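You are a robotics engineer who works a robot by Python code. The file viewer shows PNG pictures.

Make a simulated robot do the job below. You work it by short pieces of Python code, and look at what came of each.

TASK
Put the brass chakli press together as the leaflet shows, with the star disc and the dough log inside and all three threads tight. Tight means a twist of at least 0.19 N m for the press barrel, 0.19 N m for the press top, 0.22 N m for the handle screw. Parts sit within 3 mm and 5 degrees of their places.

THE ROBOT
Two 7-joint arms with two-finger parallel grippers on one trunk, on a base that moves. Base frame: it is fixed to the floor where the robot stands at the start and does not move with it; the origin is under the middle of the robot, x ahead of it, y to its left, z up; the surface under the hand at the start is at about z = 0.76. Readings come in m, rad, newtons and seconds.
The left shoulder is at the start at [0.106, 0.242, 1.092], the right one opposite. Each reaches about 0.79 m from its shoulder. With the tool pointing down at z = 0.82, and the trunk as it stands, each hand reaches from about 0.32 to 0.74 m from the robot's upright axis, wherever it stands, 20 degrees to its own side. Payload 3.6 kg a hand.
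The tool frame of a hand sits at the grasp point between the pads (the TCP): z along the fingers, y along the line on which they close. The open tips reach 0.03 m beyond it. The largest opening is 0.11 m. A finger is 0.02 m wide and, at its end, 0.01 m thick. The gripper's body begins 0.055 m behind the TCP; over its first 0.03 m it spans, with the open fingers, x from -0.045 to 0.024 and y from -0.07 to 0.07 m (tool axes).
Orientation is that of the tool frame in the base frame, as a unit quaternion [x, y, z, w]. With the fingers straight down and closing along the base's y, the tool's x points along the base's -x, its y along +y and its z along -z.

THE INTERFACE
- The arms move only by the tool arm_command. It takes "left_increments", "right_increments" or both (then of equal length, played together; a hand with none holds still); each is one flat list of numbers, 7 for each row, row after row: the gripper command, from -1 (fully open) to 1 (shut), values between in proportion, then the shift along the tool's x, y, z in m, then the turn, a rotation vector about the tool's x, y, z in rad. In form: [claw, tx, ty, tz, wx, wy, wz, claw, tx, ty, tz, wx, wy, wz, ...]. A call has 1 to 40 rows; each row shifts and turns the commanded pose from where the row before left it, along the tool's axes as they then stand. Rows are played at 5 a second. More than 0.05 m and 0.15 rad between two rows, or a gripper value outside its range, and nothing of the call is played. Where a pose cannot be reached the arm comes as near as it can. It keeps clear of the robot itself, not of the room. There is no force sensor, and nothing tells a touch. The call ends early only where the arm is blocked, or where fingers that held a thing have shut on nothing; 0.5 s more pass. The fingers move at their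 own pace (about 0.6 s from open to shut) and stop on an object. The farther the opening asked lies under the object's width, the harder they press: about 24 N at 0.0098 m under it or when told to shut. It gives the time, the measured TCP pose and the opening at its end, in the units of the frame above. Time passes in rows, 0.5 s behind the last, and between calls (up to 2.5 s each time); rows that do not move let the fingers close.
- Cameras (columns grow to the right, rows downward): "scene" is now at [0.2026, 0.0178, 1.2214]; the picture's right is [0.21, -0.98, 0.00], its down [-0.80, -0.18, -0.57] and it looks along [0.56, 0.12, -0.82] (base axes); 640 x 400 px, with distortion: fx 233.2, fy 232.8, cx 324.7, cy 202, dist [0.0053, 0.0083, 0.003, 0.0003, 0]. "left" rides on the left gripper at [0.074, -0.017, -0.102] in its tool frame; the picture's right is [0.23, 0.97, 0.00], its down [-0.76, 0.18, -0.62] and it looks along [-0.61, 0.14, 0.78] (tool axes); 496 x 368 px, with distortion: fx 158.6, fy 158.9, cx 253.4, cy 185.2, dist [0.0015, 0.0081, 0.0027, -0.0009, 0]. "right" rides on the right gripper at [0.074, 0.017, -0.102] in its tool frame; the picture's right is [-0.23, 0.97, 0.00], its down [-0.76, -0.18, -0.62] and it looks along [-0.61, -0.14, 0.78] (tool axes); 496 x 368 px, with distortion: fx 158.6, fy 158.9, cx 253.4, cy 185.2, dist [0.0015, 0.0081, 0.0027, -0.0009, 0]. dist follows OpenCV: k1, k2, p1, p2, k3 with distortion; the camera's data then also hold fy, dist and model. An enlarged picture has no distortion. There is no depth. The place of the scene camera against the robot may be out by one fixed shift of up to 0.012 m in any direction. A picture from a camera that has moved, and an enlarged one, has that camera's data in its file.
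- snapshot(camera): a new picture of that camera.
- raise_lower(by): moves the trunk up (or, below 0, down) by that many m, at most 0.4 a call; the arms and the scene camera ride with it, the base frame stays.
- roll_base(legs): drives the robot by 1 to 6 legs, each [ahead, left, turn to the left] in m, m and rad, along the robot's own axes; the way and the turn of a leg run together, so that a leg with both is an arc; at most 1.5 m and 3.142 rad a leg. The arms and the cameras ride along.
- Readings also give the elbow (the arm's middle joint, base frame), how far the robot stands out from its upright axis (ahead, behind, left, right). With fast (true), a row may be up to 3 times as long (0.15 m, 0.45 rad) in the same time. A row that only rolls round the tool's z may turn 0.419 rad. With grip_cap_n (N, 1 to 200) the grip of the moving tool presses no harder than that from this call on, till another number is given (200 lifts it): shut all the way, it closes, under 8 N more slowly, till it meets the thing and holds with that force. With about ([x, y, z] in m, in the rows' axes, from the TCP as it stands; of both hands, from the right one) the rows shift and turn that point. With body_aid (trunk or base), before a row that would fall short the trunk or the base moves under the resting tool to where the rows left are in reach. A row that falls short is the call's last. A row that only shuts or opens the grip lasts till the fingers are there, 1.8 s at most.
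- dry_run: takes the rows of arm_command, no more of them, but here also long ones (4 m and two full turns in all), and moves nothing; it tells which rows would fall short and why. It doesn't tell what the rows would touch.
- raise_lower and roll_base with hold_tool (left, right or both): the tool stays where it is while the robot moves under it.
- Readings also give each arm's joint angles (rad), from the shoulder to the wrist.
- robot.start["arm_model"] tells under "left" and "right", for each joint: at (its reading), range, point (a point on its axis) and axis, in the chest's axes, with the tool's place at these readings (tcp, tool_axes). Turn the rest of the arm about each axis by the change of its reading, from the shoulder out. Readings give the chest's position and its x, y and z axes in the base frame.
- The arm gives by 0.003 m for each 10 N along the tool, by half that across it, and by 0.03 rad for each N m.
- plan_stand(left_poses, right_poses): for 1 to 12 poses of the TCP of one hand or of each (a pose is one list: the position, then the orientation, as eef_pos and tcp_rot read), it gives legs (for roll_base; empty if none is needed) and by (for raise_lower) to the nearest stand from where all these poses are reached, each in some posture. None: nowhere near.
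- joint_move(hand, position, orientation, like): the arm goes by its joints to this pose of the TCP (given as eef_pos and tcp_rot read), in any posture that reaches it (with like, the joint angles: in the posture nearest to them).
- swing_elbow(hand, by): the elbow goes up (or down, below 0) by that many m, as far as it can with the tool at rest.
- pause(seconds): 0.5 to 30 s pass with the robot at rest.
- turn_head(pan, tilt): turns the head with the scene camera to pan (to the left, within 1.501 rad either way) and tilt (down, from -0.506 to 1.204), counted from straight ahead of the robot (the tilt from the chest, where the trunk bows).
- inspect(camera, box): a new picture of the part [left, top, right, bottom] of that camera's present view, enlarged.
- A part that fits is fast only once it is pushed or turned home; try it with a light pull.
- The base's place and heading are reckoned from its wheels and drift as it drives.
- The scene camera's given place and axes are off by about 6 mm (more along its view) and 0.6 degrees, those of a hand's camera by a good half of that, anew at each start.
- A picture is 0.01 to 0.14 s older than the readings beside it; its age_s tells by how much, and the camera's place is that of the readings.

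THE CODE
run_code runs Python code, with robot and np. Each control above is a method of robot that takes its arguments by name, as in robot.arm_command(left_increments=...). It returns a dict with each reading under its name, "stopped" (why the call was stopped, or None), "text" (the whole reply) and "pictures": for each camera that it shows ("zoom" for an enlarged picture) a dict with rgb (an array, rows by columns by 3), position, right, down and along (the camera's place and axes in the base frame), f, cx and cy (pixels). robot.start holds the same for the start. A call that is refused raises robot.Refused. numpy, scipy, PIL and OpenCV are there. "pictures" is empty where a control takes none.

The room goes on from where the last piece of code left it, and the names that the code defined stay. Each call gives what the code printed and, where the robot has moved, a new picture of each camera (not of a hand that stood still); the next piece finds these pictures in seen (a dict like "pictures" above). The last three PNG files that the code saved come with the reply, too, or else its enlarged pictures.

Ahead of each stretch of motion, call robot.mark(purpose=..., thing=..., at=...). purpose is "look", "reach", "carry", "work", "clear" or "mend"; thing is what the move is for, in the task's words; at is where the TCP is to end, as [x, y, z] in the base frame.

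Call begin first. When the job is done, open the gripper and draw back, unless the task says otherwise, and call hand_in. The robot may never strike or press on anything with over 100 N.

Request:
begin()

```text
The code runs in /workdir/runs/start0.
clock: 0.0
left_eef_pos: [0.3629, 0.3079, 1.0318]
left_tcp_rot: [-0.001, 1.0, 0.0, 0.0]
left_finger_gap: 0.1099
left_joint angles: [2.068, 1.3, -1.333, 2.316, 2.861, -2.384, 1.984]
left_elbow: [0.212, 0.5351, 1.1274]
right_eef_pos: [0.4742, -0.0029, 1.0636]
right_tcp_rot: [0.0, 1.0, 0.0, 0.0]
right_finger_gap: 0.1098
right_joint angles: [2.325, 0.204, -1.691, 1.56, -1.686, 1.906, -2.429]
right_elbow: [0.379, -0.274, 1.2394]
trunk travel left (down, up): [-0.209, 0.554]
robot x, y, heading: [0.0004, -0.005, -0.004]
stands out: [0.534, 0.277, 0.602, 0.336]
chest position: [0.0873, 0.0002, 1.0957]
chest axes: [[0.9705, 0.0, -0.2411], [0.0, 1.0, -0.0002], [0.2411, 0.0002, 0.9705]]
head pan, tilt: [0.216, 0.962]
at 0 s; pictures: scene, right, left
```

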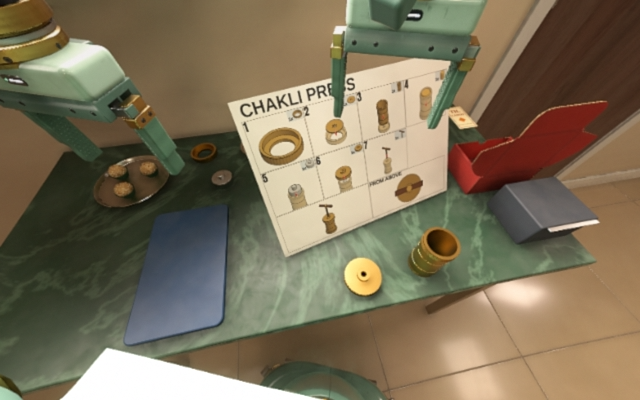

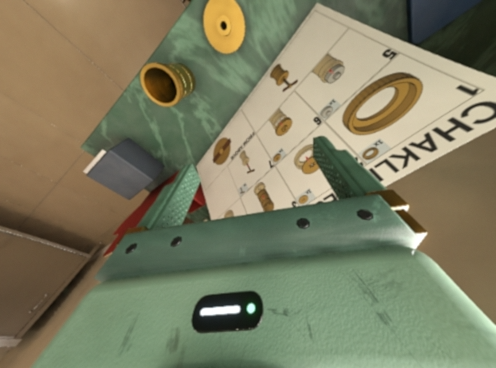

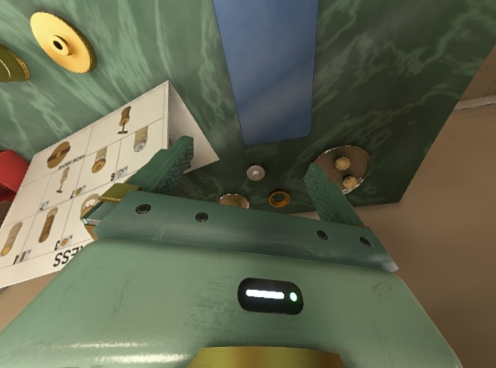

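```python
from PIL import Image
import cv2
print(robot.start.keys())
print(robot.start["arm_model"])
def save(p,name):
    Image.fromarray(p['rgb']).save(name)
def insp(cam,box,name=None):
    r=robot.inspect(camera=cam,box=box)
    p=r['pictures']['zoom']
    if name: save(p,name)
    return p
p=insp('scene',[220,50,460,260],'a.png'); print(p['rgb'].shape, {k:v for k,v in p.items() if k!='rgb'})
p=insp('scene',[230,85,370,185],'b.png')
p=insp('scene',[335,55,460,150],'c.png')
```

```text
dict_keys(['stopped', 'text', 'clock', 'left_eef_pos', 'left_tcp_rot', 'left_finger_gap', 'left_joint angles', 'left_elbow', 'right_eef_pos', 'right_tcp_rot', 'right_finger_gap', 'right_joint angles', 'right_elbow', 'trunk travel left (down, up)', 'robot x, y, heading', 'stands out', 'chest position', 'chest axes', 'head pan, tilt', 'pictures', 'arm_model'])
{'left': {'at': [2.06752, 1.29957, -1.33273, 2.31692, 2.8599, -2.38377, 1.98496], 'range': [[-1.15192, 2.96706], [-0.40143, 2.56563], [-2.56563, 2.56563], [0.03491, 2.51327], [-2.86234, 2.86234], [-2.86234, 2.86234], [-3.00197, 3.00197]], 'point': [[0.0193, 0.1735, 0.0002], [0.0193, 0.2415, 0.0002], [0.0413, 0.3317, 0.0122], [0.1135, 0.5345, 0.0592], [0.1659, 0.4721, 0.1111], [0.2368, 0.3066, 0.1882], [0.25, 0.3066, 0.1348]], 'axis': [[0.0, -1.0, -0.0002], [-0.4771, -0.0002, 0.8788], [-0.2354, -0.9634, -0.128], [0.6634, -0.0631, -0.7456], [-0.3618, 0.8452, -0.3934], [-0.8904, 0.3475, 0.294], [-0.2413, 0.0, 0.9705]], 'slides': [False, False, False, False, False, False, False], 'tcp': [0.2826, 0.3066, 0.0038], 'tool_axes': [[-0.9705, -0.0013, -0.2413], [-0.0012, 1.0, -0.0003], [0.2413, 0.0, -0.9705]]}, 'right': {'at': [2.32391, 0.20333, -1.69192, 1.56032, -1.68564, 1.90642, -2.42967], 'range': [[-1.15192, 2.96706], [-0.40143, 2.56563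], [-2.56563, 2.56563], [0.03491, 2.51327], [-2.86234, 2.86234], [-2.86234, 2.86234], [-3.00197, 3.00197]], 'point': [[0.0193, -0.1739, 0.0001], [0.0193, -0.2419, 0.0001], [0.0862, -0.2608, 0.0628], [0.2488, -0.2766, 0.2107], [0.2913, -0.1934, 0.2354], [0.3376, -0.0034, 0.2464], [0.3509, -0.0033, 0.193]], 'axis': [[0.0, -1.0, -0.0002], [0.6844, 0.0001, -0.7291], [0.7141, -0.202, 0.6703], [-0.6616, 0.1182, 0.7405], [0.2363, 0.9701, 0.0562], [-0.4284, 0.6559, -0.6215], [0.2415, 0.0008, -0.9704]], 'slides': [False, False, False, False, False, False, False], 'tcp': [0.3835, -0.0032, 0.062], 'tool_axes': [[-0.9704, -0.0001, -0.2415], [-0.0002, 1.0, 0.0007], [0.2415, 0.0008, -0.9704]]}}
(397, 640, 3) {'position': array([0.2026, 0.0178, 1.2214]), 'right': array([ 0.2147, -0.9767,  0.    ]), 'down': array([-0.8014, -0.1762, -0.5715]), 'along': array([ 0.5582,  0.1227, -0.8206]), 'f': 439.4, 'cx': 291.4, 'cy': 287.5, 'age_s': 0.033}
at 0 s; pictures: a.png, b.png, c.png
```

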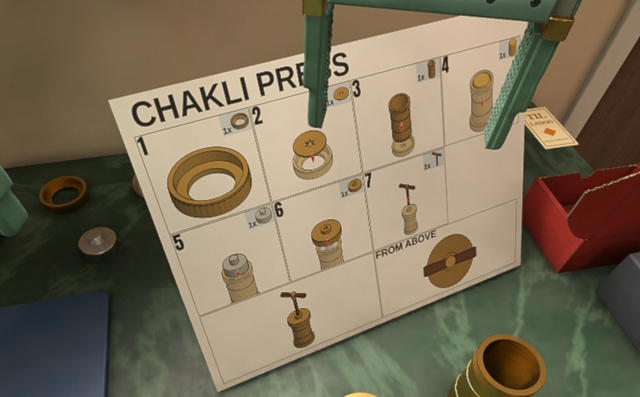

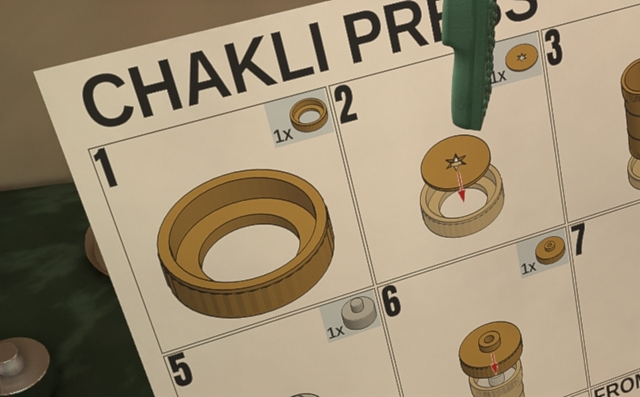

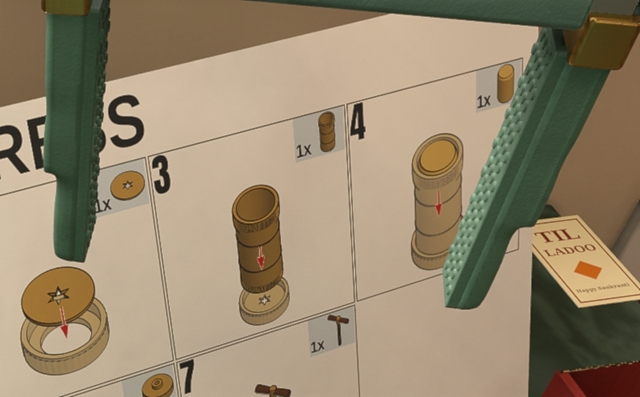

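```python
p=insp('scene',[260,150,380,230],'a.png')
p=insp('scene',[340,125,460,215],'b.png')
p=insp('scene',[285,190,375,250],'c.png')
```

```text
at 0 s; pictures: a.png, b.png, c.png
```

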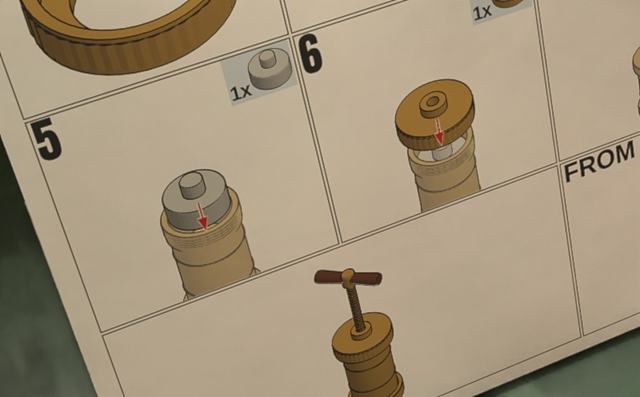

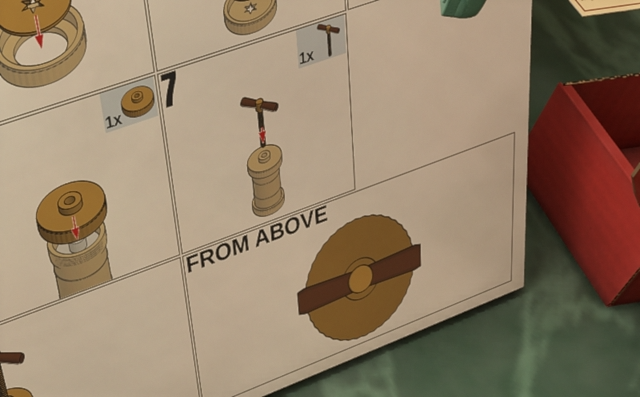

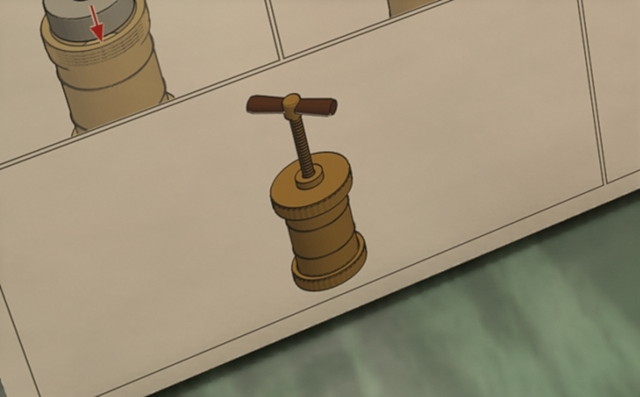

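```python
p=insp('scene',[160,125,270,200],'a.png')
p=insp('scene',[335,215,475,305],'b.png')
p=insp('left',[200,130,380,230],'c.png')
```

```text
at 0 s; pictures: a.png, b.png, c.png
```

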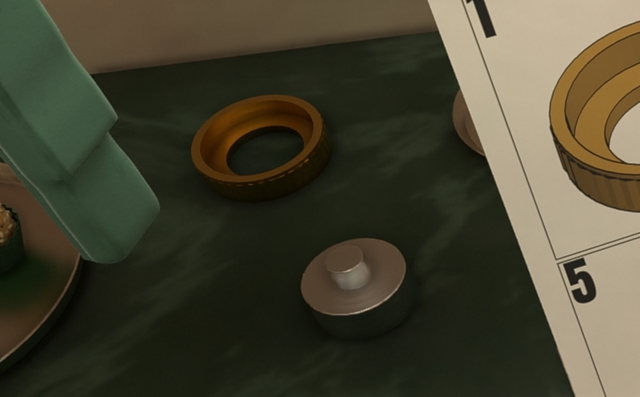

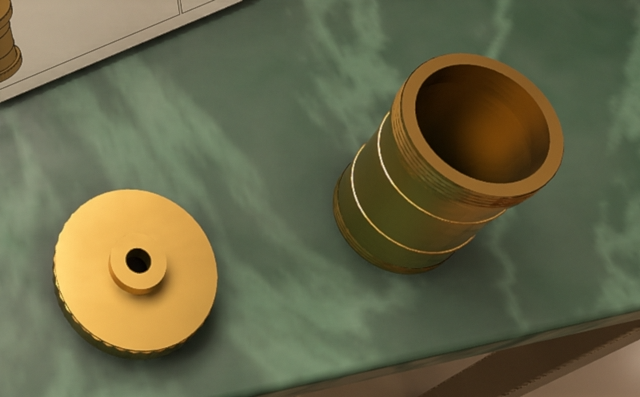

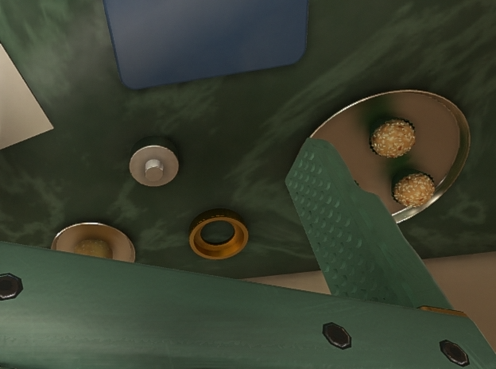

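```python
from scipy.spatial.transform import Rotation as Rot
S=robot.start
for c,p in S['pictures'].items(): print(c,{k:v for k,v in p.items() if k!='rgb'})
def K_of(p):
    return np.array([[p['f'],0,p['cx']],[0,p.get('fy',p['f']),p['cy']],[0,0,1.]])
def Rc(p): return np.array([p['right'],p['down'],p['along']]).T
def ray(p,u,v):
    d=p.get('dist',None)
    if d is not None:
        xy=cv2.undistortPoints(np.array([[[u,v]]],float),K_of(p),np.array(d,float))[0,0]
    else: xy=[(u-p['cx'])/p['f'],(v-p['cy'])/p.get('fy',p['f'])]
    r=Rc(p)@np.array([xy[0],xy[1],1]); return r/np.linalg.norm(r)
def onz(p,u,v,z):
    r=ray(p,u,v); o=np.array(p['position']); return o+r*(z-o[2])/r[2]
def proj(p,X):
    X=np.atleast_2d(X); c=(X-np.array(p['position']))@Rc(p)
    d=p.get('dist',None)
    uv,_=cv2.projectPoints(c.astype(float),np.zeros(3),np.zeros(3),K_of(p),np.array(d,float) if d is not None else np.zeros(5))
    return uv[:,0]
def tri(obs):
    A=np.zeros((3,3));b=np.zeros(3)
    for p,u,v in obs:
        r=ray(p,u,v);M=np.eye(3)-np.outer(r,r);A+=M;b+=M@np.array(p['position'])
    X=np.linalg.solve(A,b)
    return X,[np.linalg.norm(np.cross(X-np.array(p['position']),ray(p,u,v))) for p,u,v in obs]
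np.set_printoptions(precision=4,suppress=True)
sc=S['pictures']['scene'];lf=S['pictures']['left'];rt=S['pictures']['right']
for n,(u,v) in dict(ring=(204,153),piston=(222,180),top=(363,279),barrel=(422,263),leafBL=(286,257),leafBR=(447,191),matFL=(125,345),matFR=(222,324),matBR=(228,204),matBL=(157,214),tabFR=(596,262),tabF=(20,393),tabBL=(64,152),tabB=(235,131),plate=(130,182),saucer=(250,148),greyFL=(520,243),redFL=(465,193)).items():
    print(n,onz(sc,u,v,0.76))
print('leaf TL',tri([(sc,228,103),(lf,219,160)]))
print('leaf BL',tri([(sc,286,257),(lf,169,79),(rt,318,3)]))
print('top hole',tri([(sc,364,274),(lf,58,45),(rt,224,25)]))
print('piston',tri([(sc,221,174),(lf,255,174)]))
```

```text
scene {'position': array([0.2026, 0.0178, 1.2214]), 'right': array([ 0.2147, -0.9767,  0.    ]), 'down': array([-0.8014, -0.1762, -0.5715]), 'along': array([ 0.5582,  0.1227, -0.8206]), 'f': 233.2, 'cx': 324.7, 'cy': 202.0, 'fy': 232.8, 'dist': array([0.0053, 0.0083, 0.003 , 0.0003, 0.    ]), 'model': 'radial', 'age_s': 0.033}
right {'position': array([0.4018, 0.014 , 1.1638]), 'right': array([ 2.271e-01,  9.739e-01, -3.000e-04]), 'down': array([ 0.7611, -0.1772,  0.624 ]), 'along': array([ 0.6076, -0.1419, -0.7814]), 'f': 158.6, 'cx': 253.4, 'cy': 185.2, 'fy': 158.9, 'dist': array([ 0.0015,  0.0081,  0.0027, -0.0009,  0.    ]), 'model': 'radial', 'age_s': 0.045}
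left {'position': array([0.2891, 0.29  , 1.1338]), 'right': array([-2.296e-01,  9.733e-01,  4.000e-04]), 'down': array([0.761 , 0.1793, 0.6235]), 'along': array([ 0.6067,  0.1434, -0.7818]), 'f': 158.6, 'cx': 253.4, 'cy': 185.2, 'fy': 158.9, 'dist': array([ 0.0015,  0.0081,  0.0027, -0.0009,  0.    ]), 'model': 'radial', 'age_s': 0.023}
ring [0.609  0.4563 0.76  ]
piston [0.5277 0.3606 0.76  ]
top [ 0.3532 -0.0258  0.76  ]
barrel [ 0.4114 -0.1389  0.76  ]
leafBL [0.3639 0.1352 0.76  ]
leafBR [ 0.615  -0.2032  0.76  ]
matFL [0.1616 0.3504 0.76  ]
matFR [0.2226 0.2072 0.76  ]
matBR [0.4614 0.3119 0.76  ]
matBL [0.4008 0.4597 0.76  ]
tabFR [ 0.492 -0.476  0.76 ]
tabF [0.0828 0.456  0.76  ]
tabBL [0.5294 0.8335 0.76  ]
tabB [0.7174 0.4125 0.76  ]
plate [0.4721 0.5856 0.76  ]
saucer [0.656  0.3377 0.76  ]
greyFL [ 0.5029 -0.3425  0.76  ]
redFL [ 0.6182 -0.2459  0.76  ]
leaf TL (array([0.4268, 0.2441, 1.0039]), [np.float64(0.05787282474106405), np.float64(0.05787282474106408)])
leaf BL (array([0.359 , 0.1357, 0.7631]), [np.float64(0.003898450169598203), np.float64(0.0026039001969720313), np.float64(0.0017237377777732244)])
top hole (array([ 0.3509, -0.0232,  0.7838]), [np.float64(0.00409462798993383), np.float64(0.0028938356827325827), np.float64(0.003086435084286373)])
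piston (array([0.5205, 0.3483, 0.7908]), [np.float64(0.002213718808790265), np.float64(0.002213718808790131)])
at 0 s; pictures: none, as the robot has not moved
```

```python
def ortho(p,z=0.76,xr=(0.0,1.1),yr=(-0.6,1.0),res=0.0016):
    xs=np.arange(xr[1],xr[0],-res); ys=np.arange(yr[1],yr[0],-res)
    X,Y=np.meshgrid(xs,ys,indexing='ij')
    P=np.stack([X.ravel(),Y.ravel(),np.full(X.size,z)],1)
    c=(P-np.array(p['position']))@Rc(p)
    x=c[:,0]/c[:,2];y=c[:,1]/c[:,2]
    d=p.get('dist',None)
    bad=(c[:,2]<0.01)|(np.abs(x)>2.2)|(np.abs(y)>2)
    if d is not None:
        r2=x*x+y*y;k=1+d[0]*r2+d[1]*r2*r2
        x,y=x*k+2*d[2]*x*y+d[3]*(r2+2*x*x),y*k+d[2]*(r2+2*y*y)+2*d[3]*x*y
    u=x*p['f']+p['cx'];v=y*p.get('fy',p['f'])+p['cy'];u[bad]=-10
    im=cv2.remap(p['rgb'],u.reshape(X.shape).astype(np.float32),v.reshape(X.shape).astype(np.float32),cv2.INTER_CUBIC)
    return im
def grid(im,xr,yr,res,step=0.1):
    im=im.copy()
    for x in np.arange(np.ceil(xr[0]/step)*step,xr[1],step):
        r=int(round((xr[1]-x)/res));cv2.line(im,(0,r),(im.shape[1],r),(0,200,255),1);cv2.putText(im,'%.2f'%x,(0,r-2),0,0.4,(255,255,255))
    for y in np.arange(np.ceil(yr[0]/step)*step,yr[1],step):
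        c=int(round((yr[1]-y)/res));cv2.line(im,(c,0),(c,im.shape[0]),(0,200,255),1);cv2.putText(im,'%.2f'%y,(c+2,12),0,0.4,(255,255,255))
    return im
for n,p in zip('abc',(sc,lf,rt)):
    Image.fromarray(grid(ortho(p),(0,1.1),(-0.6,1.0),0.0016)).save(n+'.png')
print(onz(lf,219,160,0.76))
```

```text
[0.5164 0.2492 0.76  ]
at 0 s; pictures: a.png, b.png, c.png
```

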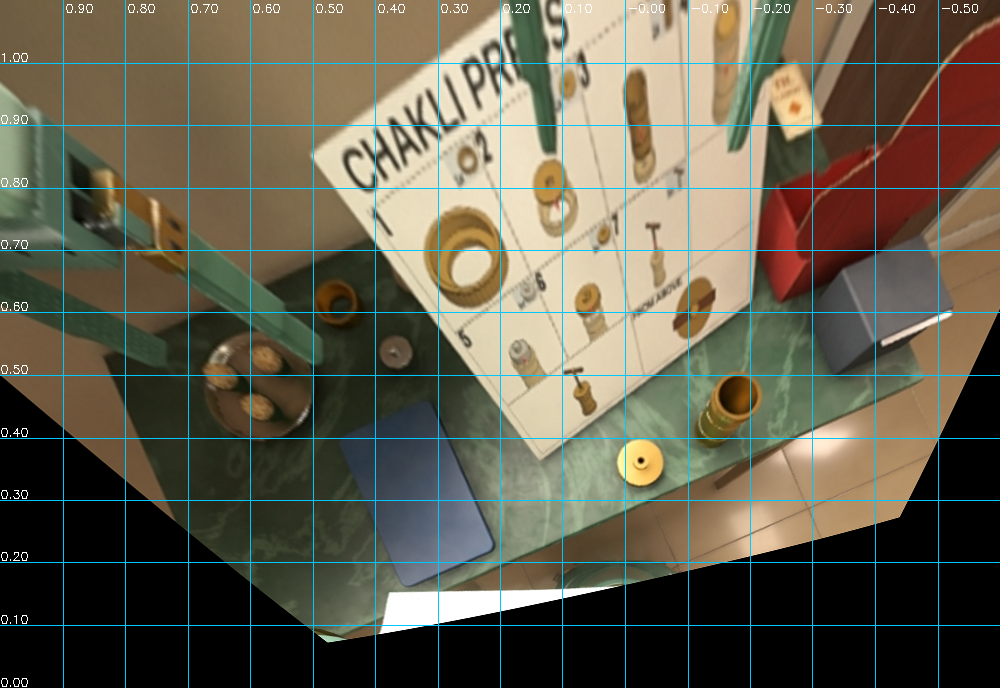

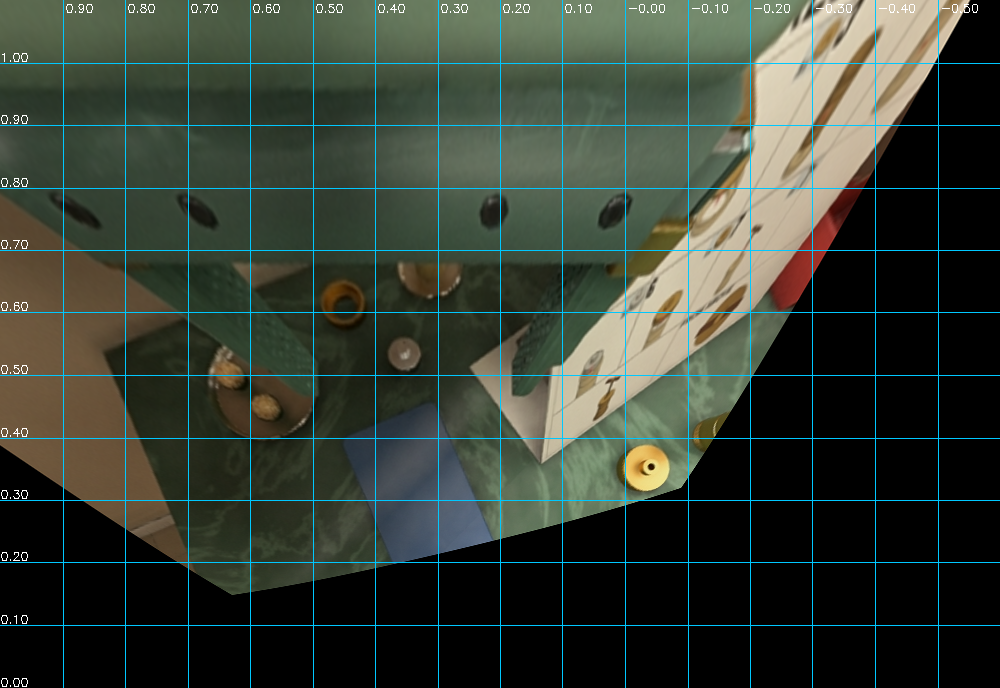

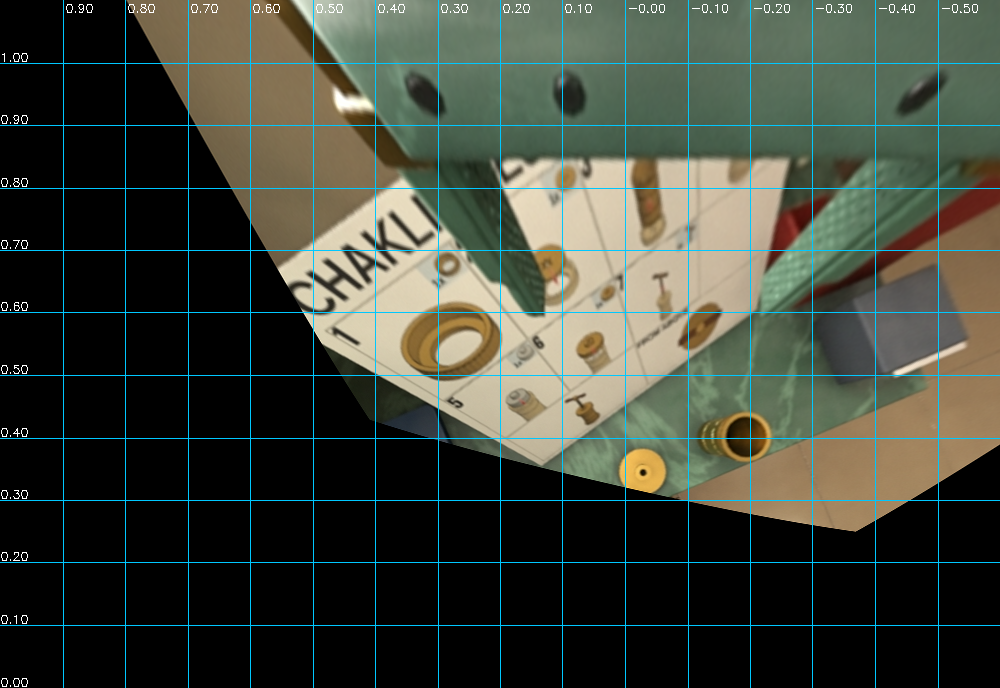

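```python
p=insp('scene',[430,80,630,260],'a.png')
p=insp('right',[70,110,230,250],'b.png')
p=insp('left',[205,175,265,220],'c.png')
# leaflet top corner
BL=np.array([0.36,0.1355,0.76]);nb=np.array([0.807,0.59,0])
for (u,v,B) in [(228,103,BL)]:
    r=ray(sc,u,v);o=sc['position'];t=np.cross(nb,[0,0,1]);s=((B-o)@t)/(r@t);X=o+s*r;print(X,(X-B)@nb,np.linalg.norm(X-B))
```

```text
[0.413  0.1742 1.0717] 0.06558928968978275 0.31852487729837403
at 0 s; pictures: a.png, b.png, c.png
```

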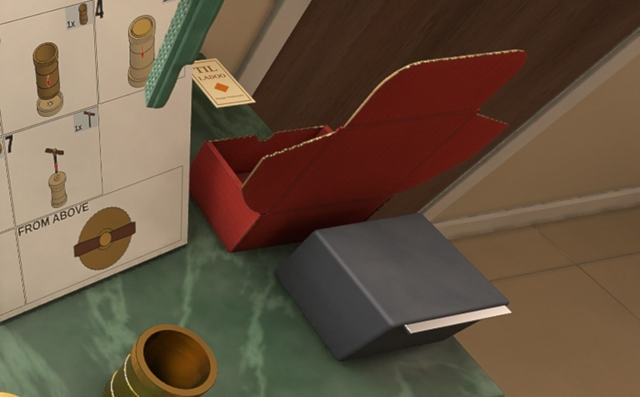

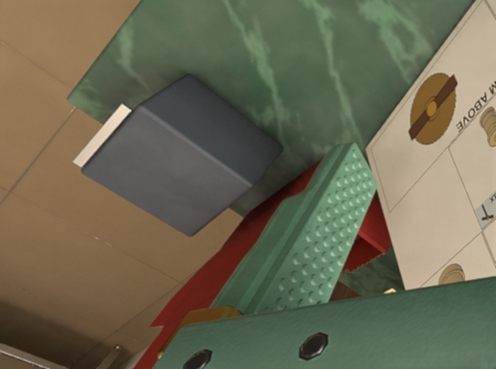

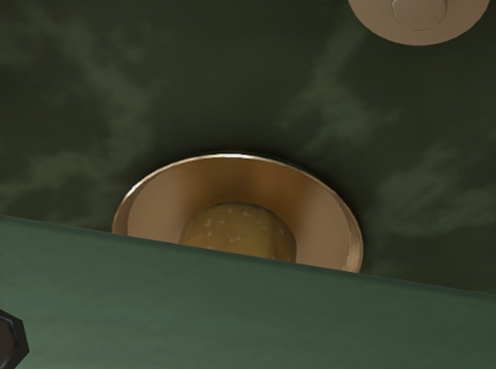

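```python
from scipy.optimize import least_squares
from scipy.spatial.transform import Slerp
from scipy.interpolate import PchipInterpolator
AM=S['arm_model']
ST=dict(S)
def upd(r):
    for k,v in r.items():
        if k not in('pictures','text'): ST[k]=v
    return r
def chest(st=None):
    st=st or ST
    return np.array(st['chest position']),np.array(st['chest axes']).T
def fk(h,q,ch=None):
    m=AM[h];R=np.eye(3);t=np.zeros(3);pts=[]
    for i in range(7):
        p=np.array(m['point'][i]);a=np.array(m['axis'][i]);a=a/np.linalg.norm(a)
        pts.append(R@p+t)
        Ri=cv2.Rodrigues(a*(q[i]-m['at'][i]))[0]
        t=t+R@(p-Ri@p);R=R@Ri
    cp,cR=ch or chest()
    return cp+cR@(R@np.array(m['tcp'])+t),cR@R@np.array(m['tool_axes']).T,cp+np.array(pts)@cR.T
def pose(h): return np.array(ST[h+'_eef_pos']),Rot.from_quat(ST[h+'_tcp_rot']).as_matrix()
def Q(h): return np.array(ST[h+'_joint angles'])
def ik(h,p,R,q0,ch=None,w=0.01):
    lo,hi=np.array(AM[h]['range']).T
    def f(q):
        a,b,_=fk(h,q,ch)
        return np.r_[(a-p)*5,Rot.from_matrix(b.T@R).as_rotvec(),w*(q-q0)]
    s=least_squares(f,np.clip(q0,lo+1e-3,hi-1e-3),bounds=(lo,hi),max_nfev=60)
    return s.x,np.linalg.norm(s.fun[:6])
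R0=np.diag([-1.,1,-1])
def Rz(a): return Rot.from_euler('z',a,degrees=True).as_matrix()
def Rtool(yaw,tilt=0):
    # yaw (deg): heading away from the camera side; tilt (deg): fingers lean toward that heading
    return Rz(yaw)@Rot.from_euler('y',-tilt,degrees=True).as_matrix()@R0
def claw(gap): return float(np.clip(1-2*gap/0.11,-1,1))
CMD={h:[*pose(h),0.11] for h in('left','right')}
def plan(h,wps,v=0.045,w=0.135,start=None,n=None):
    p0,Ra,g0=start or CMD[h]
    P=[np.array(p0)];Rs=[Ra];G=[g0]
    for p,R,g in wps:
        P.append(P[-1] if p is None else np.array(p,float));Rs.append(Rs[-1] if R is None else R);G.append(G[-1] if g is None else g)
    d=[max(np.linalg.norm(P[i+1]-P[i])/v,Rot.from_matrix(Rs[i].T@Rs[i+1]).magnitude()/w,0.3) for i in range(len(P)-1)]
    s=np.r_[0,np.cumsum(d)];fp=PchipInterpolator(s,np.array(P));fr=Slerp(s,Rot.from_matrix(np.array(Rs)))
    N=n or int(np.ceil(s[-1]))+1
    while True:
        k=np.arange(N);wt=np.minimum(1,np.minimum((k+1)/2.0,(N-k)/2.5));u=np.clip(np.cumsum(wt)/wt.sum()*s[-1],0,s[-1])
        tr=[(fp(x),fr(x).as_matrix(),float(np.interp(x,s,G))) for x in u]
        a=np.array(rows(tr,(p0,Ra))).reshape(-1,7)
        if np.linalg.norm(a[:,1:4],axis=1).max()<0.0495 and np.linalg.norm(a[:,4:],axis=1).max()<0.149: return tr
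        N+=1
def rows(tr,start):
    p,R=start[:2];out=[]
    for p1,R1,g in tr:
        out+=[claw(g),*(R.T@(p1-p)),*Rot.from_matrix(R.T@R1).as_rotvec()];p,R=p1,R1
    return [float(round(x,7)) for x in out]
def report(hs=('left','right')):
    for h in hs:
        p,R=pose(h)
        print(h,'pos',p,'err mm',(p-CMD[h][0])*1000,'rot err',Rot.from_matrix(R@CMD[h][1].T).as_rotvec(),'gap',ST[h+'_finger_gap'],'q',Q(h),'elbow',ST[h+'_elbow'])
def play(left=None,right=None,dry=False,quiet=False,**kw):
    T={h:list(t) for h,t in(('left',left),('right',right)) if t}
    N=max(len(t) for t in T.values())
    for t in T.values(): t+= [t[-1]]*(N-len(t))
    if dry:
        k=int(np.ceil(N/40))
        r=robot.dry_run(**{h+'_increments':rows(t[::-1][::k][::-1],CMD[h]) for h,t in T.items()});print(N,'rows;',r['text']);return r
    for i in range(0,N,40):
        r=upd(robot.arm_command(**{h+'_increments':rows(t[i:i+40],CMD[h]) for h,t in T.items()},**kw))
        for h,t in T.items(): CMD[h]=list(t[i:i+40][-1])
        if r['stopped']: print('STOPPED',r['stopped'],r['text']);break
    if not quiet: report(T.keys())
    return r
for h in('left','right'):
    a,b,c=fk(h,Q(h));print(a,pose(h)[0],c,ST[h+'_elbow'])
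tr=plan('left',[((0.56,0.40,1.0),Rtool(-25),0.11)])
play(left=tr,dry=True)
tr2=plan('left',[((0.56,0.40,1.0),Rtool(-25),0.11),((0.605,0.455,0.86),None,None),((0.605,0.455,0.795),None,None)])
play(left=tr2,dry=True)
q=Q('left')
for p,R,g in tr2:
    q,e=ik('left',p,R,q);print(p,q,round(e,4),fk('left',q)[2][3])
insp('scene',[110,195,250,355],'a.png');
```

```text
[0.3625 0.3069 1.0313] [0.3629 0.3079 1.0318] [[0.1061 0.1737 1.0912]
 [0.1061 0.2417 1.0912]
 [0.1303 0.3319 1.0975]
 [0.2116 0.5348 1.1257]
 [0.275  0.4725 1.1635]
 [0.3626 0.3071 1.2213]
 [0.3625 0.3071 1.1663]] [0.212, 0.5351, 1.1274]
[ 0.4747 -0.003   1.0642] [ 0.4742 -0.0029  1.0636] [[ 0.1061 -0.1737  1.0912]
 [ 0.1061 -0.2417  1.0912]
 [ 0.186  -0.2606  1.136 ]
 [ 0.3794 -0.2766  1.2406]
 [ 0.4266 -0.1934  1.2544]
 [ 0.4743 -0.0034  1.2542]
 [ 0.4744 -0.0032  1.1992]] [0.379, -0.274, 1.2394]
6 rows; every row is in reach
13 rows; every row is in reach
[0.3861 0.3165 1.0315] [ 2.0331  1.2758 -1.3276  2.2276  2.8274 -2.4097  1.8952] 0.0 [0.2196 0.532  1.1237]
[0.4299 0.3333 1.0294] [ 1.9614  1.218  -1.3017  2.0573  2.762  -2.4482  1.7221] 0.0 [0.2377 0.5248 1.1186]
[0.4694 0.3496 1.0252] [ 1.894   1.1554 -1.2629  1.8917  2.7006 -2.4833  1.5547] 0.0 [0.2562 0.516  1.1121]
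[0.5039 0.3654 1.0194] [ 1.8311  1.0922 -1.2137  1.7344  2.64   -2.5166  1.3927] 0.0 [0.2738 0.5061 1.1043]
[0.5325 0.3806 1.0119] [ 1.7726  1.0324 -1.1558  1.5909  2.5774 -2.5472  1.2357] 0.0 [0.2893 0.4959 1.0954]
[0.5545 0.3954 1.0031] [ 1.7177  0.9808 -1.0908  1.468   2.5117 -2.5727  1.0839] 0.0 [0.3016 0.4866 1.0859]
[0.5708 0.4107 0.9887] [ 1.6573  0.942  -1.0239  1.3676  2.4214 -2.5673  0.9644] 0.0 [0.3097 0.4794 1.0744]
[0.5856 0.4282 0.9586] [ 1.5611  0.9034 -0.9356  1.2707  2.2643 -2.5037  0.8143] 0.0001 [0.3153 0.4722 1.0551]
[0.5974 0.4439 0.9193] [ 1.4662  0.8656 -0.8646  1.177   2.083  -2.3879  0.6367] 0.0001 [0.3186 0.4649 1.0344]
[0.6041 0.4537 0.8781] [ 1.3883  0.8354 -0.829   1.1027  1.9324 -2.2537  0.4839] 0.0001 [0.3194 0.4586 1.0162]
[0.605  0.455  0.8409] [ 1.3196  0.8172 -0.8163  1.0706  1.8333 -2.1376  0.3914] 0.0 [0.3172 0.4547 1.0002]
[0.605  0.455  0.8105] [ 1.2702  0.7982 -0.8127  1.0372  1.7609 -2.044   0.3217] 0.0 [0.3159 0.4503 0.9879]
[0.605 0.455 0.795] [ 1.248   0.7859 -0.8122  1.0144  1.7254 -1.9963  0.2855] 0.0 [0.3157 0.4475 0.9819]
at 0 s; pictures: scene, a.png
```

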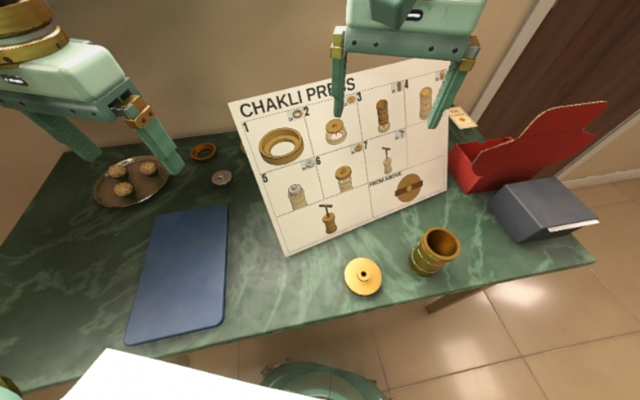

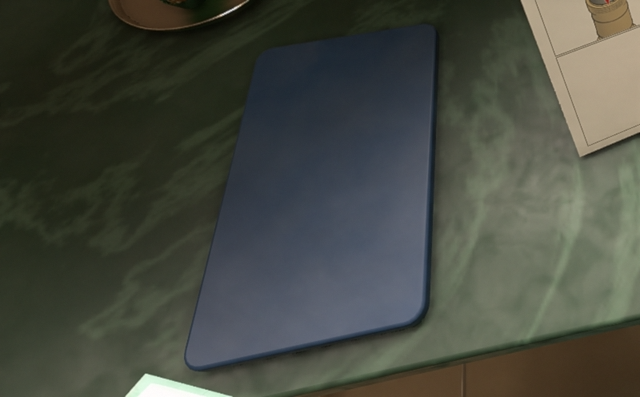

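```python
robot.mark(purpose="reach",thing="press base ring",at=[0.56,0.40,1.0])
r=play(left=tr)
print(r['text'])
```

```text
STOPPED stopped in row 5 (left hand): the arm was blocked; the commanded pose is now the measured one clock: 1.3
left_eef_pos: [0.4582, 0.3505, 1.0149]
left_tcp_rot: [0.108, 0.994, -0.003, -0.004]
left_finger_gap: 0.1099
left_joint angles: [1.88, 1.189, -1.278, 1.939, 2.67, -2.431, 1.492]
left_elbow: [0.247, 0.52, 1.1099]
right_eef_pos: [0.4732, -0.0032, 1.0637]
right_tcp_rot: [-0.001, 1.0, 0.0, 0.001]
right_finger_gap: 0.1098
right_joint angles: [2.323, 0.204, -1.693, 1.562, -1.686, 1.906, -2.428]
right_elbow: [0.3799, -0.2747, 1.2418]
left joints allow a turn about the tool's z of: [4.712, -1.745]
trunk travel left (down, up): [-0.209, 0.554]
robot x, y, heading: [0.0008, -0.0052, -0.003]
stands out: [0.532, 0.277, 0.591, 0.337]
chest position: [0.0866, -0.0005, 1.0971]
chest axes: [[0.971, 0.0024, -0.2392], [-0.0023, 1.0, 0.0005], [0.2392, 0.0, 0.971]]
head pan, tilt: [0.216, 0.962]
stopped in row 5 (left hand): the arm was blocked; the commanded pose is now the measured one
left pos [0.4582 0.3505 1.0149] err mm [-101.8  -49.5   14.9] rot err [-0.0041  0.0091  0.2199] gap 0.1099 q [ 1.88   1.189 -1.278  1.939  2.67  -2.431  1.492] elbow [0.247, 0.52, 1.1099]
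clock: 1.3
left_eef_pos: [0.4582, 0.3505, 1.0149]
left_tcp_rot: [0.108, 0.994, -0.003, -0.004]
left_finger_gap: 0.1099
left_joint angles: [1.88, 1.189, -1.278, 1.939, 2.67, -2.431, 1.492]
left_elbow: [0.247, 0.52, 1.1099]
right_eef_pos: [0.4732, -0.0032, 1.0637]
right_tcp_rot: [-0.001, 1.0, 0.0, 0.001]
right_finger_gap: 0.1098
right_joint angles: [2.323, 0.204, -1.693, 1.562, -1.686, 1.906, -2.428]
right_elbow: [0.3799, -0.2747, 1.2418]
left joints allow a turn about the tool's z of: [4.712, -1.745]
trunk travel left (down, up): [-0.209, 0.554]
robot x, y, heading: [0.0008, -0.0052, -0.003]
stands out: [0.532, 0.277, 0.591, 0.337]
chest position: [0.0866, -0.0005, 1.0971]
chest axes: [[0.971, 0.0024, -0.2392], [-0.0023, 1.0, 0.0005], [0.2392, 0.0, 0.971]]
head pan, tilt: [0.216, 0.962]
stopped in row 5 (left hand): the arm was blocked; the commanded pose is now the measured one
at 1 s; pictures: scene, left
```

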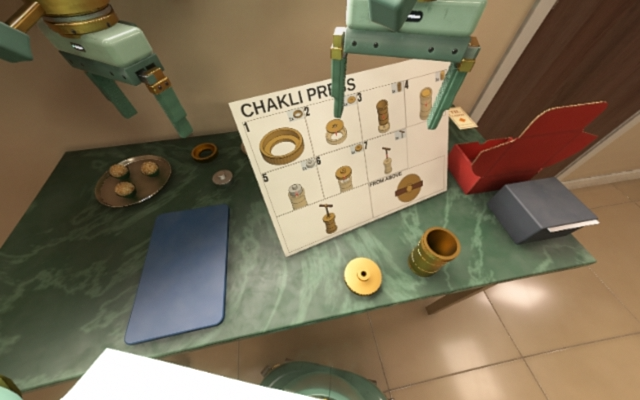

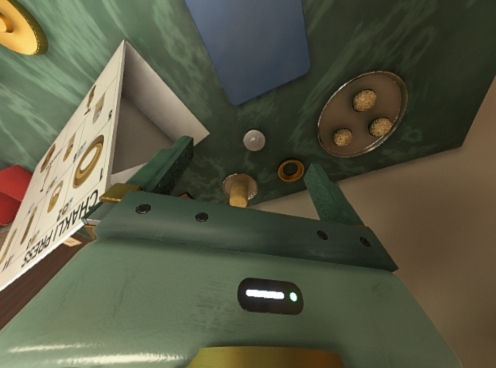

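```python
CMD['left']=[*pose('left'),0.11]
L1=seen['left'];S1=seen['scene']
robot.mark(purpose="look",thing="the space above the table",at=list(pose('left')[0]))
r=upd(robot.turn_head(pan=0.5,tilt=0.3))
print(r['text'])
```

```text
clock: 2.8
left_eef_pos: [0.4583, 0.3505, 1.0149]
left_tcp_rot: [0.109, 0.994, -0.004, -0.002]
left_finger_gap: 0.1099
left_joint angles: [1.88, 1.19, -1.278, 1.939, 2.67, -2.431, 1.494]
left_elbow: [0.247, 0.52, 1.1099]
right_eef_pos: [0.4734, -0.0032, 1.0638]
right_tcp_rot: [-0.001, 1.0, 0.0, 0.001]
right_finger_gap: 0.1098
right_joint angles: [2.323, 0.204, -1.693, 1.562, -1.686, 1.906, -2.429]
right_elbow: [0.3799, -0.2747, 1.2418]
trunk travel left (down, up): [-0.209, 0.554]
robot x, y, heading: [0.0009, -0.0052, -0.003]
stands out: [0.532, 0.278, 0.591, 0.337]
chest position: [0.0868, -0.0005, 1.097]
chest axes: [[0.9709, 0.0023, -0.2394], [-0.0022, 1.0, 0.0005], [0.2394, 0.0, 0.9709]]
head pan, tilt: [0.501, 0.3]
at 3 s; pictures: scene
```

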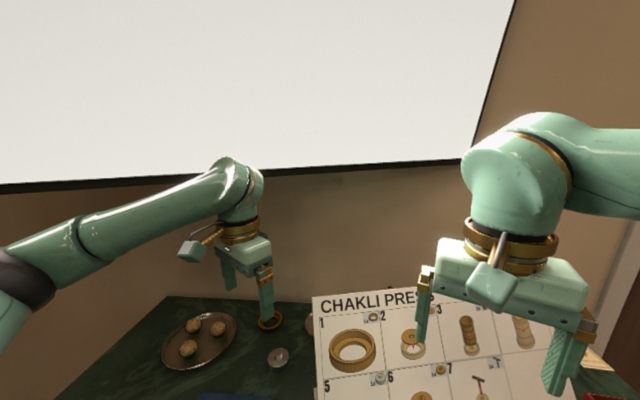

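```python
S2=seen['scene'];print({k:v for k,v in S2.items() if k!='rgb'})
th=np.radians(23.7);nn=np.array([np.cos(th),np.sin(th),0]);tt=np.array([-np.sin(th),np.cos(th),0])
def nt(X): return np.array([np.dot(X,nn),np.dot(X,tt),X[2]])
for uv in [(0,194),(150,185),(300,175),(460,166),(517,0)]:
    r=ray(S2,*uv);o=S2['position']
    print(uv,[nt(o+r*(n-o@nn)/(r@nn)) for n in(0.55,0.62,0.68,0.82)])
print([nt(x) for x in fk('left',Q('left'))[2]])
for uv in [(143,297),(310,305)]: print(nt(onz(S2,*uv,0.76)))
insp('scene',[150,120,350,245],'a.png');insp('scene',[380,60,600,220],'b.png');insp('left',[150,130,320,240],'c.png');
```

```text
{'position': array([0.2175, 0.0527, 1.2879]), 'right': array([ 0.4818, -0.8763,  0.0001]), 'down': array([-0.2581, -0.142 , -0.9556]), 'along': array([ 0.8374,  0.4604, -0.2946]), 'f': 233.2, 'cx': 324.7, 'cy': 202.0, 'fy': 232.8, 'dist': array([0.0053, 0.0083, 0.003 , 0.0003, 0.    ]), 'model': 'radial', 'age_s': 0.023}
(0, 194) [array([0.55  , 0.518 , 1.1871]), array([0.62  , 0.6363, 1.1656]), array([0.68  , 0.7377, 1.1473]), array([0.82  , 0.9743, 1.1045])]
(150, 185) [array([0.55  , 0.2623, 1.2067]), array([0.62  , 0.3263, 1.1894]), array([0.68  , 0.3812, 1.1746]), array([0.82  , 0.5093, 1.1401])]
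(300, 175) [array([0.55  , 0.0262, 1.2259]), array([0.62  , 0.0401, 1.2127]), array([0.68  , 0.052 , 1.2015]), array([0.82  , 0.0797, 1.1751])]
(460, 166) [array([ 0.55  , -0.1923,  1.242 ]), array([ 0.62  , -0.2249,  1.2322]), array([ 0.68  , -0.2527,  1.2239]), array([ 0.82  , -0.3178,  1.2044])]
(517, 0) [array([ 0.55  , -0.2198,  1.4232]), array([ 0.62  , -0.2581,  1.452 ]), array([ 0.68  , -0.291 ,  1.4766]), array([ 0.82  , -0.3677,  1.5341])]
[array([0.1659, 0.1162, 1.0927]), array([0.1931, 0.1785, 1.0927]), array([0.2596, 0.2443, 1.0952]), array([0.434 , 0.3781, 1.1109]), array([0.4927, 0.3089, 1.1443]), array([0.5618, 0.1364, 1.2062]), array([0.5613, 0.1364, 1.1512])]
[0.816  0.6165 0.76  ]
[0.8235 0.0612 0.76  ]
at 3 s; pictures: a.png, b.png, c.png
```

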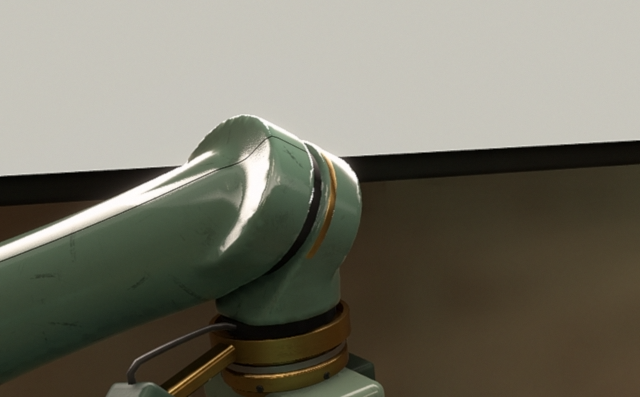

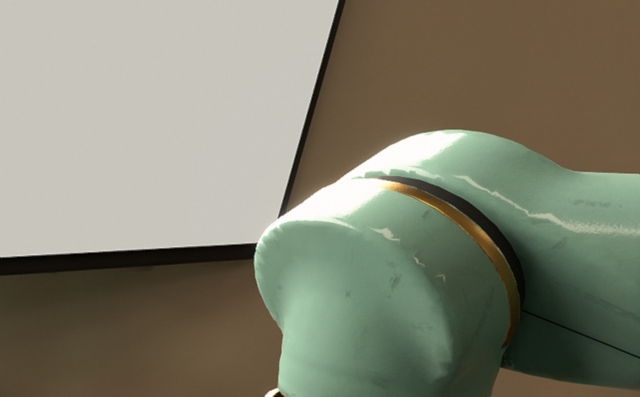

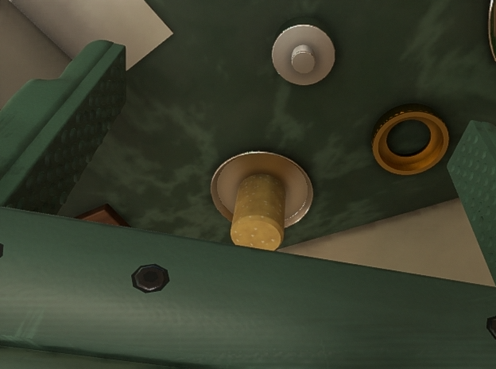

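```python
for z in(1.15,1.18,1.2,1.21,1.22):
    P=[onz(S2,*uv,z) for uv in [(0,194),(150,185),(300,175),(460,166)]]
    d=P[0]-P[-1];a=np.arctan2(-d[0],d[1]);m=np.array([np.cos(a),np.sin(a),0])
    print(z,np.array(P)[:,:2].ravel(),np.degrees(a),P[0]@m, 'wrist',np.array([0.4583,0.35,0])@m)
# lower edge of the white face
for z in(1.21,1.22,1.23):
    P=[onz(S2,*uv,z) for uv in [(0,184),(150,176),(300,167),(460,159)]]
    d=P[0]-P[-1];a=np.arctan2(-d[0],d[1]);m=np.array([np.cos(a),np.sin(a),0]);print(z,np.degrees(a),P[0]@m)
print('handle end',onz(L1,187,194,0.77))
print('dough',onz(L1,240,183,0.765))
pl=robot.snapshot(camera='left')['pictures']['left'];
insp('left',[40,190,130,270],'a.png');insp('left',[155,170,215,215],'b.png');
Image.fromarray(grid(ortho(pl),(0,1.1),(-0.6,1.0),0.0016)).save('c.png')
```

```text
1.15 [0.3241 0.9315 0.5242 0.7462 0.8305 0.4806 1.309  0.0294] 47.512591201235765 0.905806915494779 wrist 0.5676477546039955
1.18 [0.3009 0.7403 0.4574 0.5953 0.6971 0.3875 1.0715 0.0345] 47.51259120123577 0.74916319905498 wrist 0.5676477546039955
1.2 [0.2854 0.6129 0.413  0.4947 0.6082 0.3254 0.9132 0.0379] 47.51259120123577 0.6447340547617806 wrist 0.5676477546039955
1.21 [0.2777 0.5491 0.3907 0.4444 0.5638 0.2944 0.8341 0.0396] 47.51259120123577 0.592519482615181 wrist 0.5676477546039955
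1.22 [0.27   0.4854 0.3685 0.3942 0.5193 0.2634 0.7549 0.0412] 47.512591201235765 0.5403049104685813 wrist 0.5676477546039955
1.21 49.19298707342964 0.6766083406717619
1.22 49.19298707342965 0.6131192798805797
1.23 49.19298707342965 0.5496302190893975
handle end [0.6913 0.1572 0.77  ]
dough [0.6525 0.3135 0.765 ]
at 3 s; pictures: a.png, b.png, c.png
```

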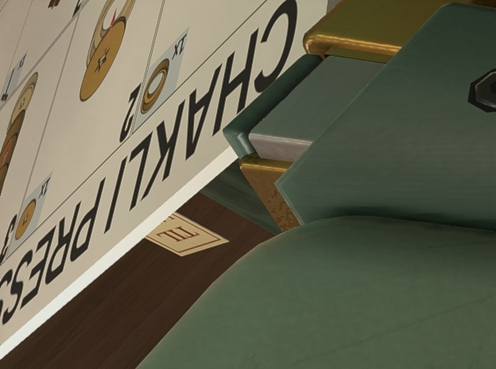

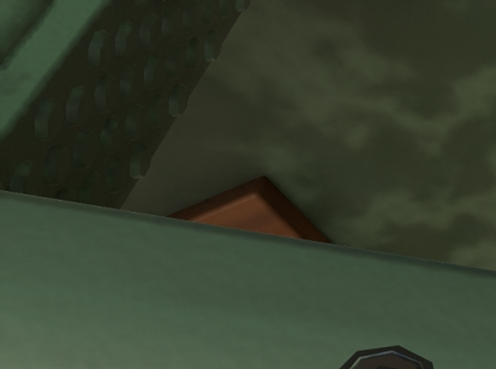

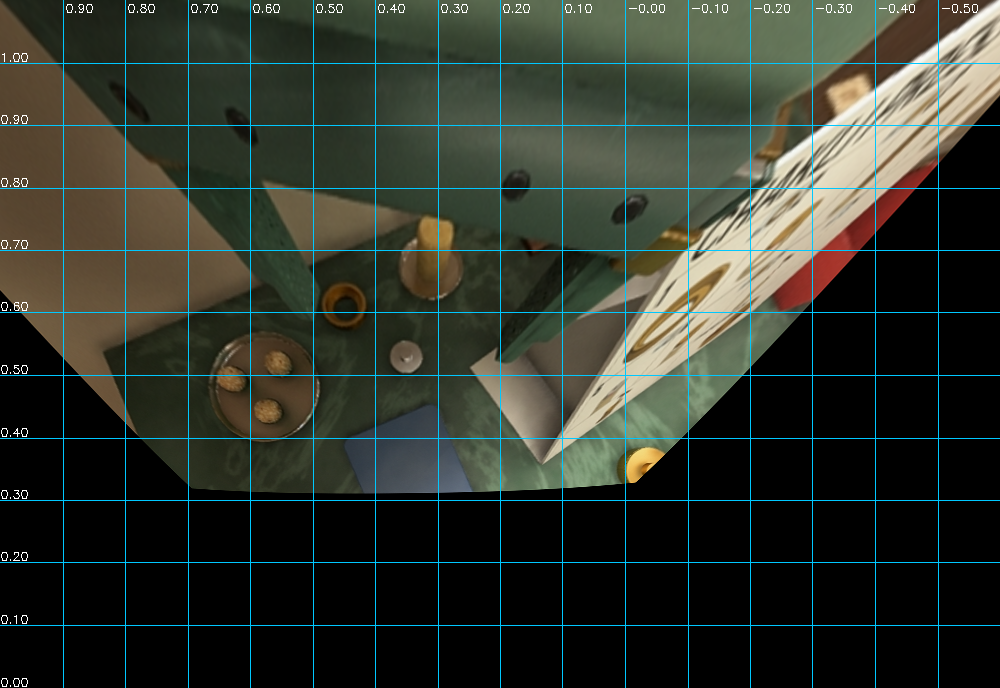

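```python
im=cv2.resize(S2['rgb'],None,fx=2,fy=2,interpolation=cv2.INTER_CUBIC)
pts=[[0.605,0.453,0.77],[0.5205,0.3483,0.7908],[0.413,0.1742,1.0717],pose('left')[0],pose('right')[0],*fk('left',Q('left'))[2][3:],*fk('right',Q('right'))[2][5:],L1['position'],rt['position']]
for u,v in proj(S2,np.array(pts)): cv2.circle(im,(int(u*2),int(v*2)),5,(255,0,0),2)
for uv in[(517,0),(612,330)]:
    r=ray(S2,*uv);X=S2['position']+r*0.7
    a,b=proj(S2,np.array([X+[0,0,0.3],X-[0,0,0.4]]));cv2.line(im,tuple((a*2).astype(int)),tuple((b*2).astype(int)),(0,0,255),1)
Image.fromarray(im).save('a.png')
insp('scene',[0,140,200,260],'b.png');insp('scene',[260,140,470,270],'c.png');
```

```text
at 3 s; pictures: a.png, b.png, c.png
```

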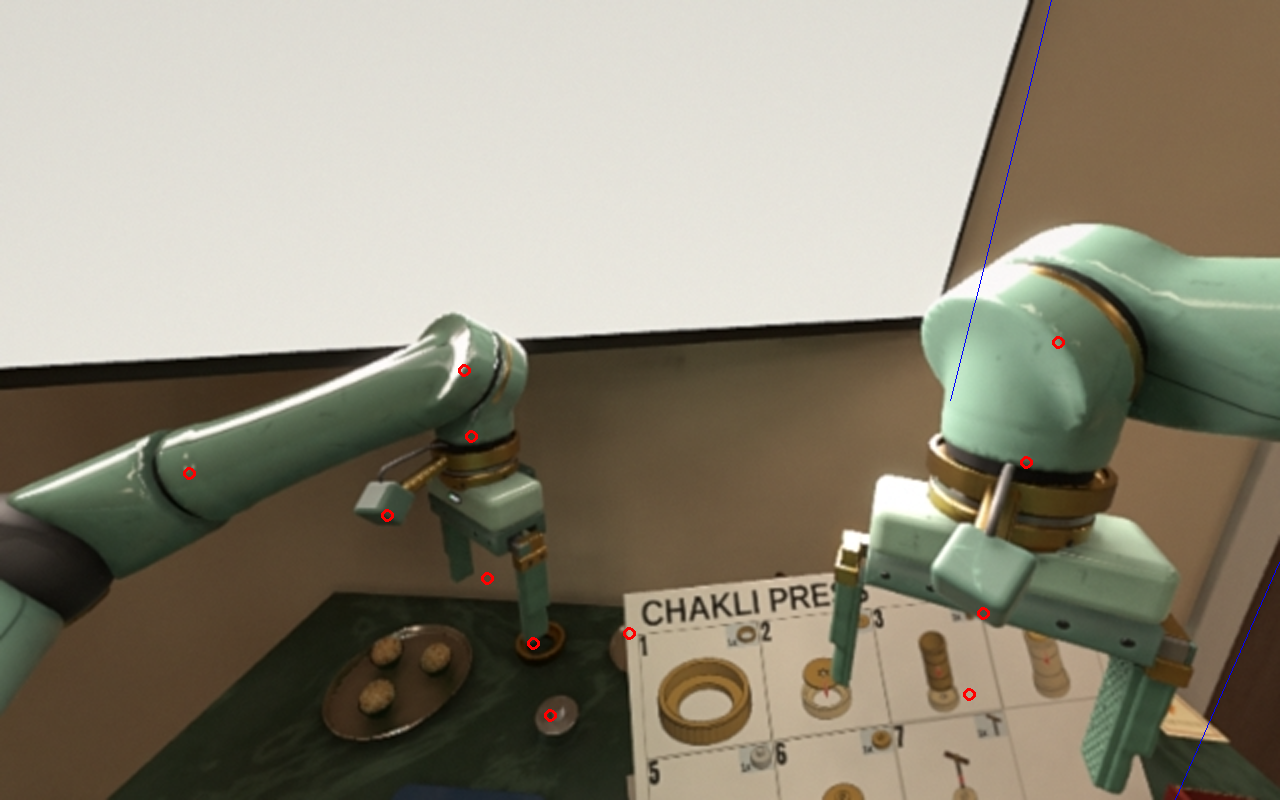

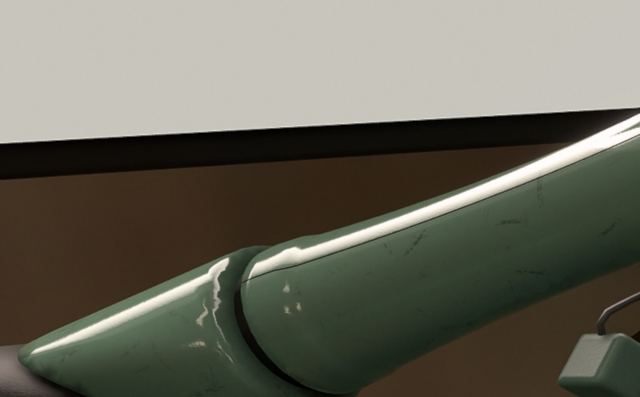

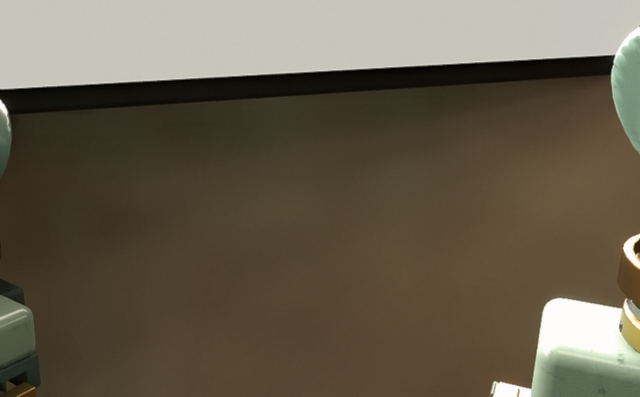

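```python
print(tri([(sc,228,103),(S2,312,297)]))
Z2=insp('scene',[350,265,430,315],'a.png')
robot.mark(purpose="look",thing="the parts and the screen's edge",at=list(pose('left')[0]))
r=upd(robot.turn_head(pan=0.65,tilt=0.68))
S3=robot.snapshot(camera='scene')['pictures']['scene'];print(S3['position'])
```

```text
(array([0.5015, 0.2368, 1.0108]), [np.float64(0.002757131214133558), np.float64(0.0027571312141334396)])
[0.2    0.0597 1.2475]
at 4 s; pictures: scene, a.png
```

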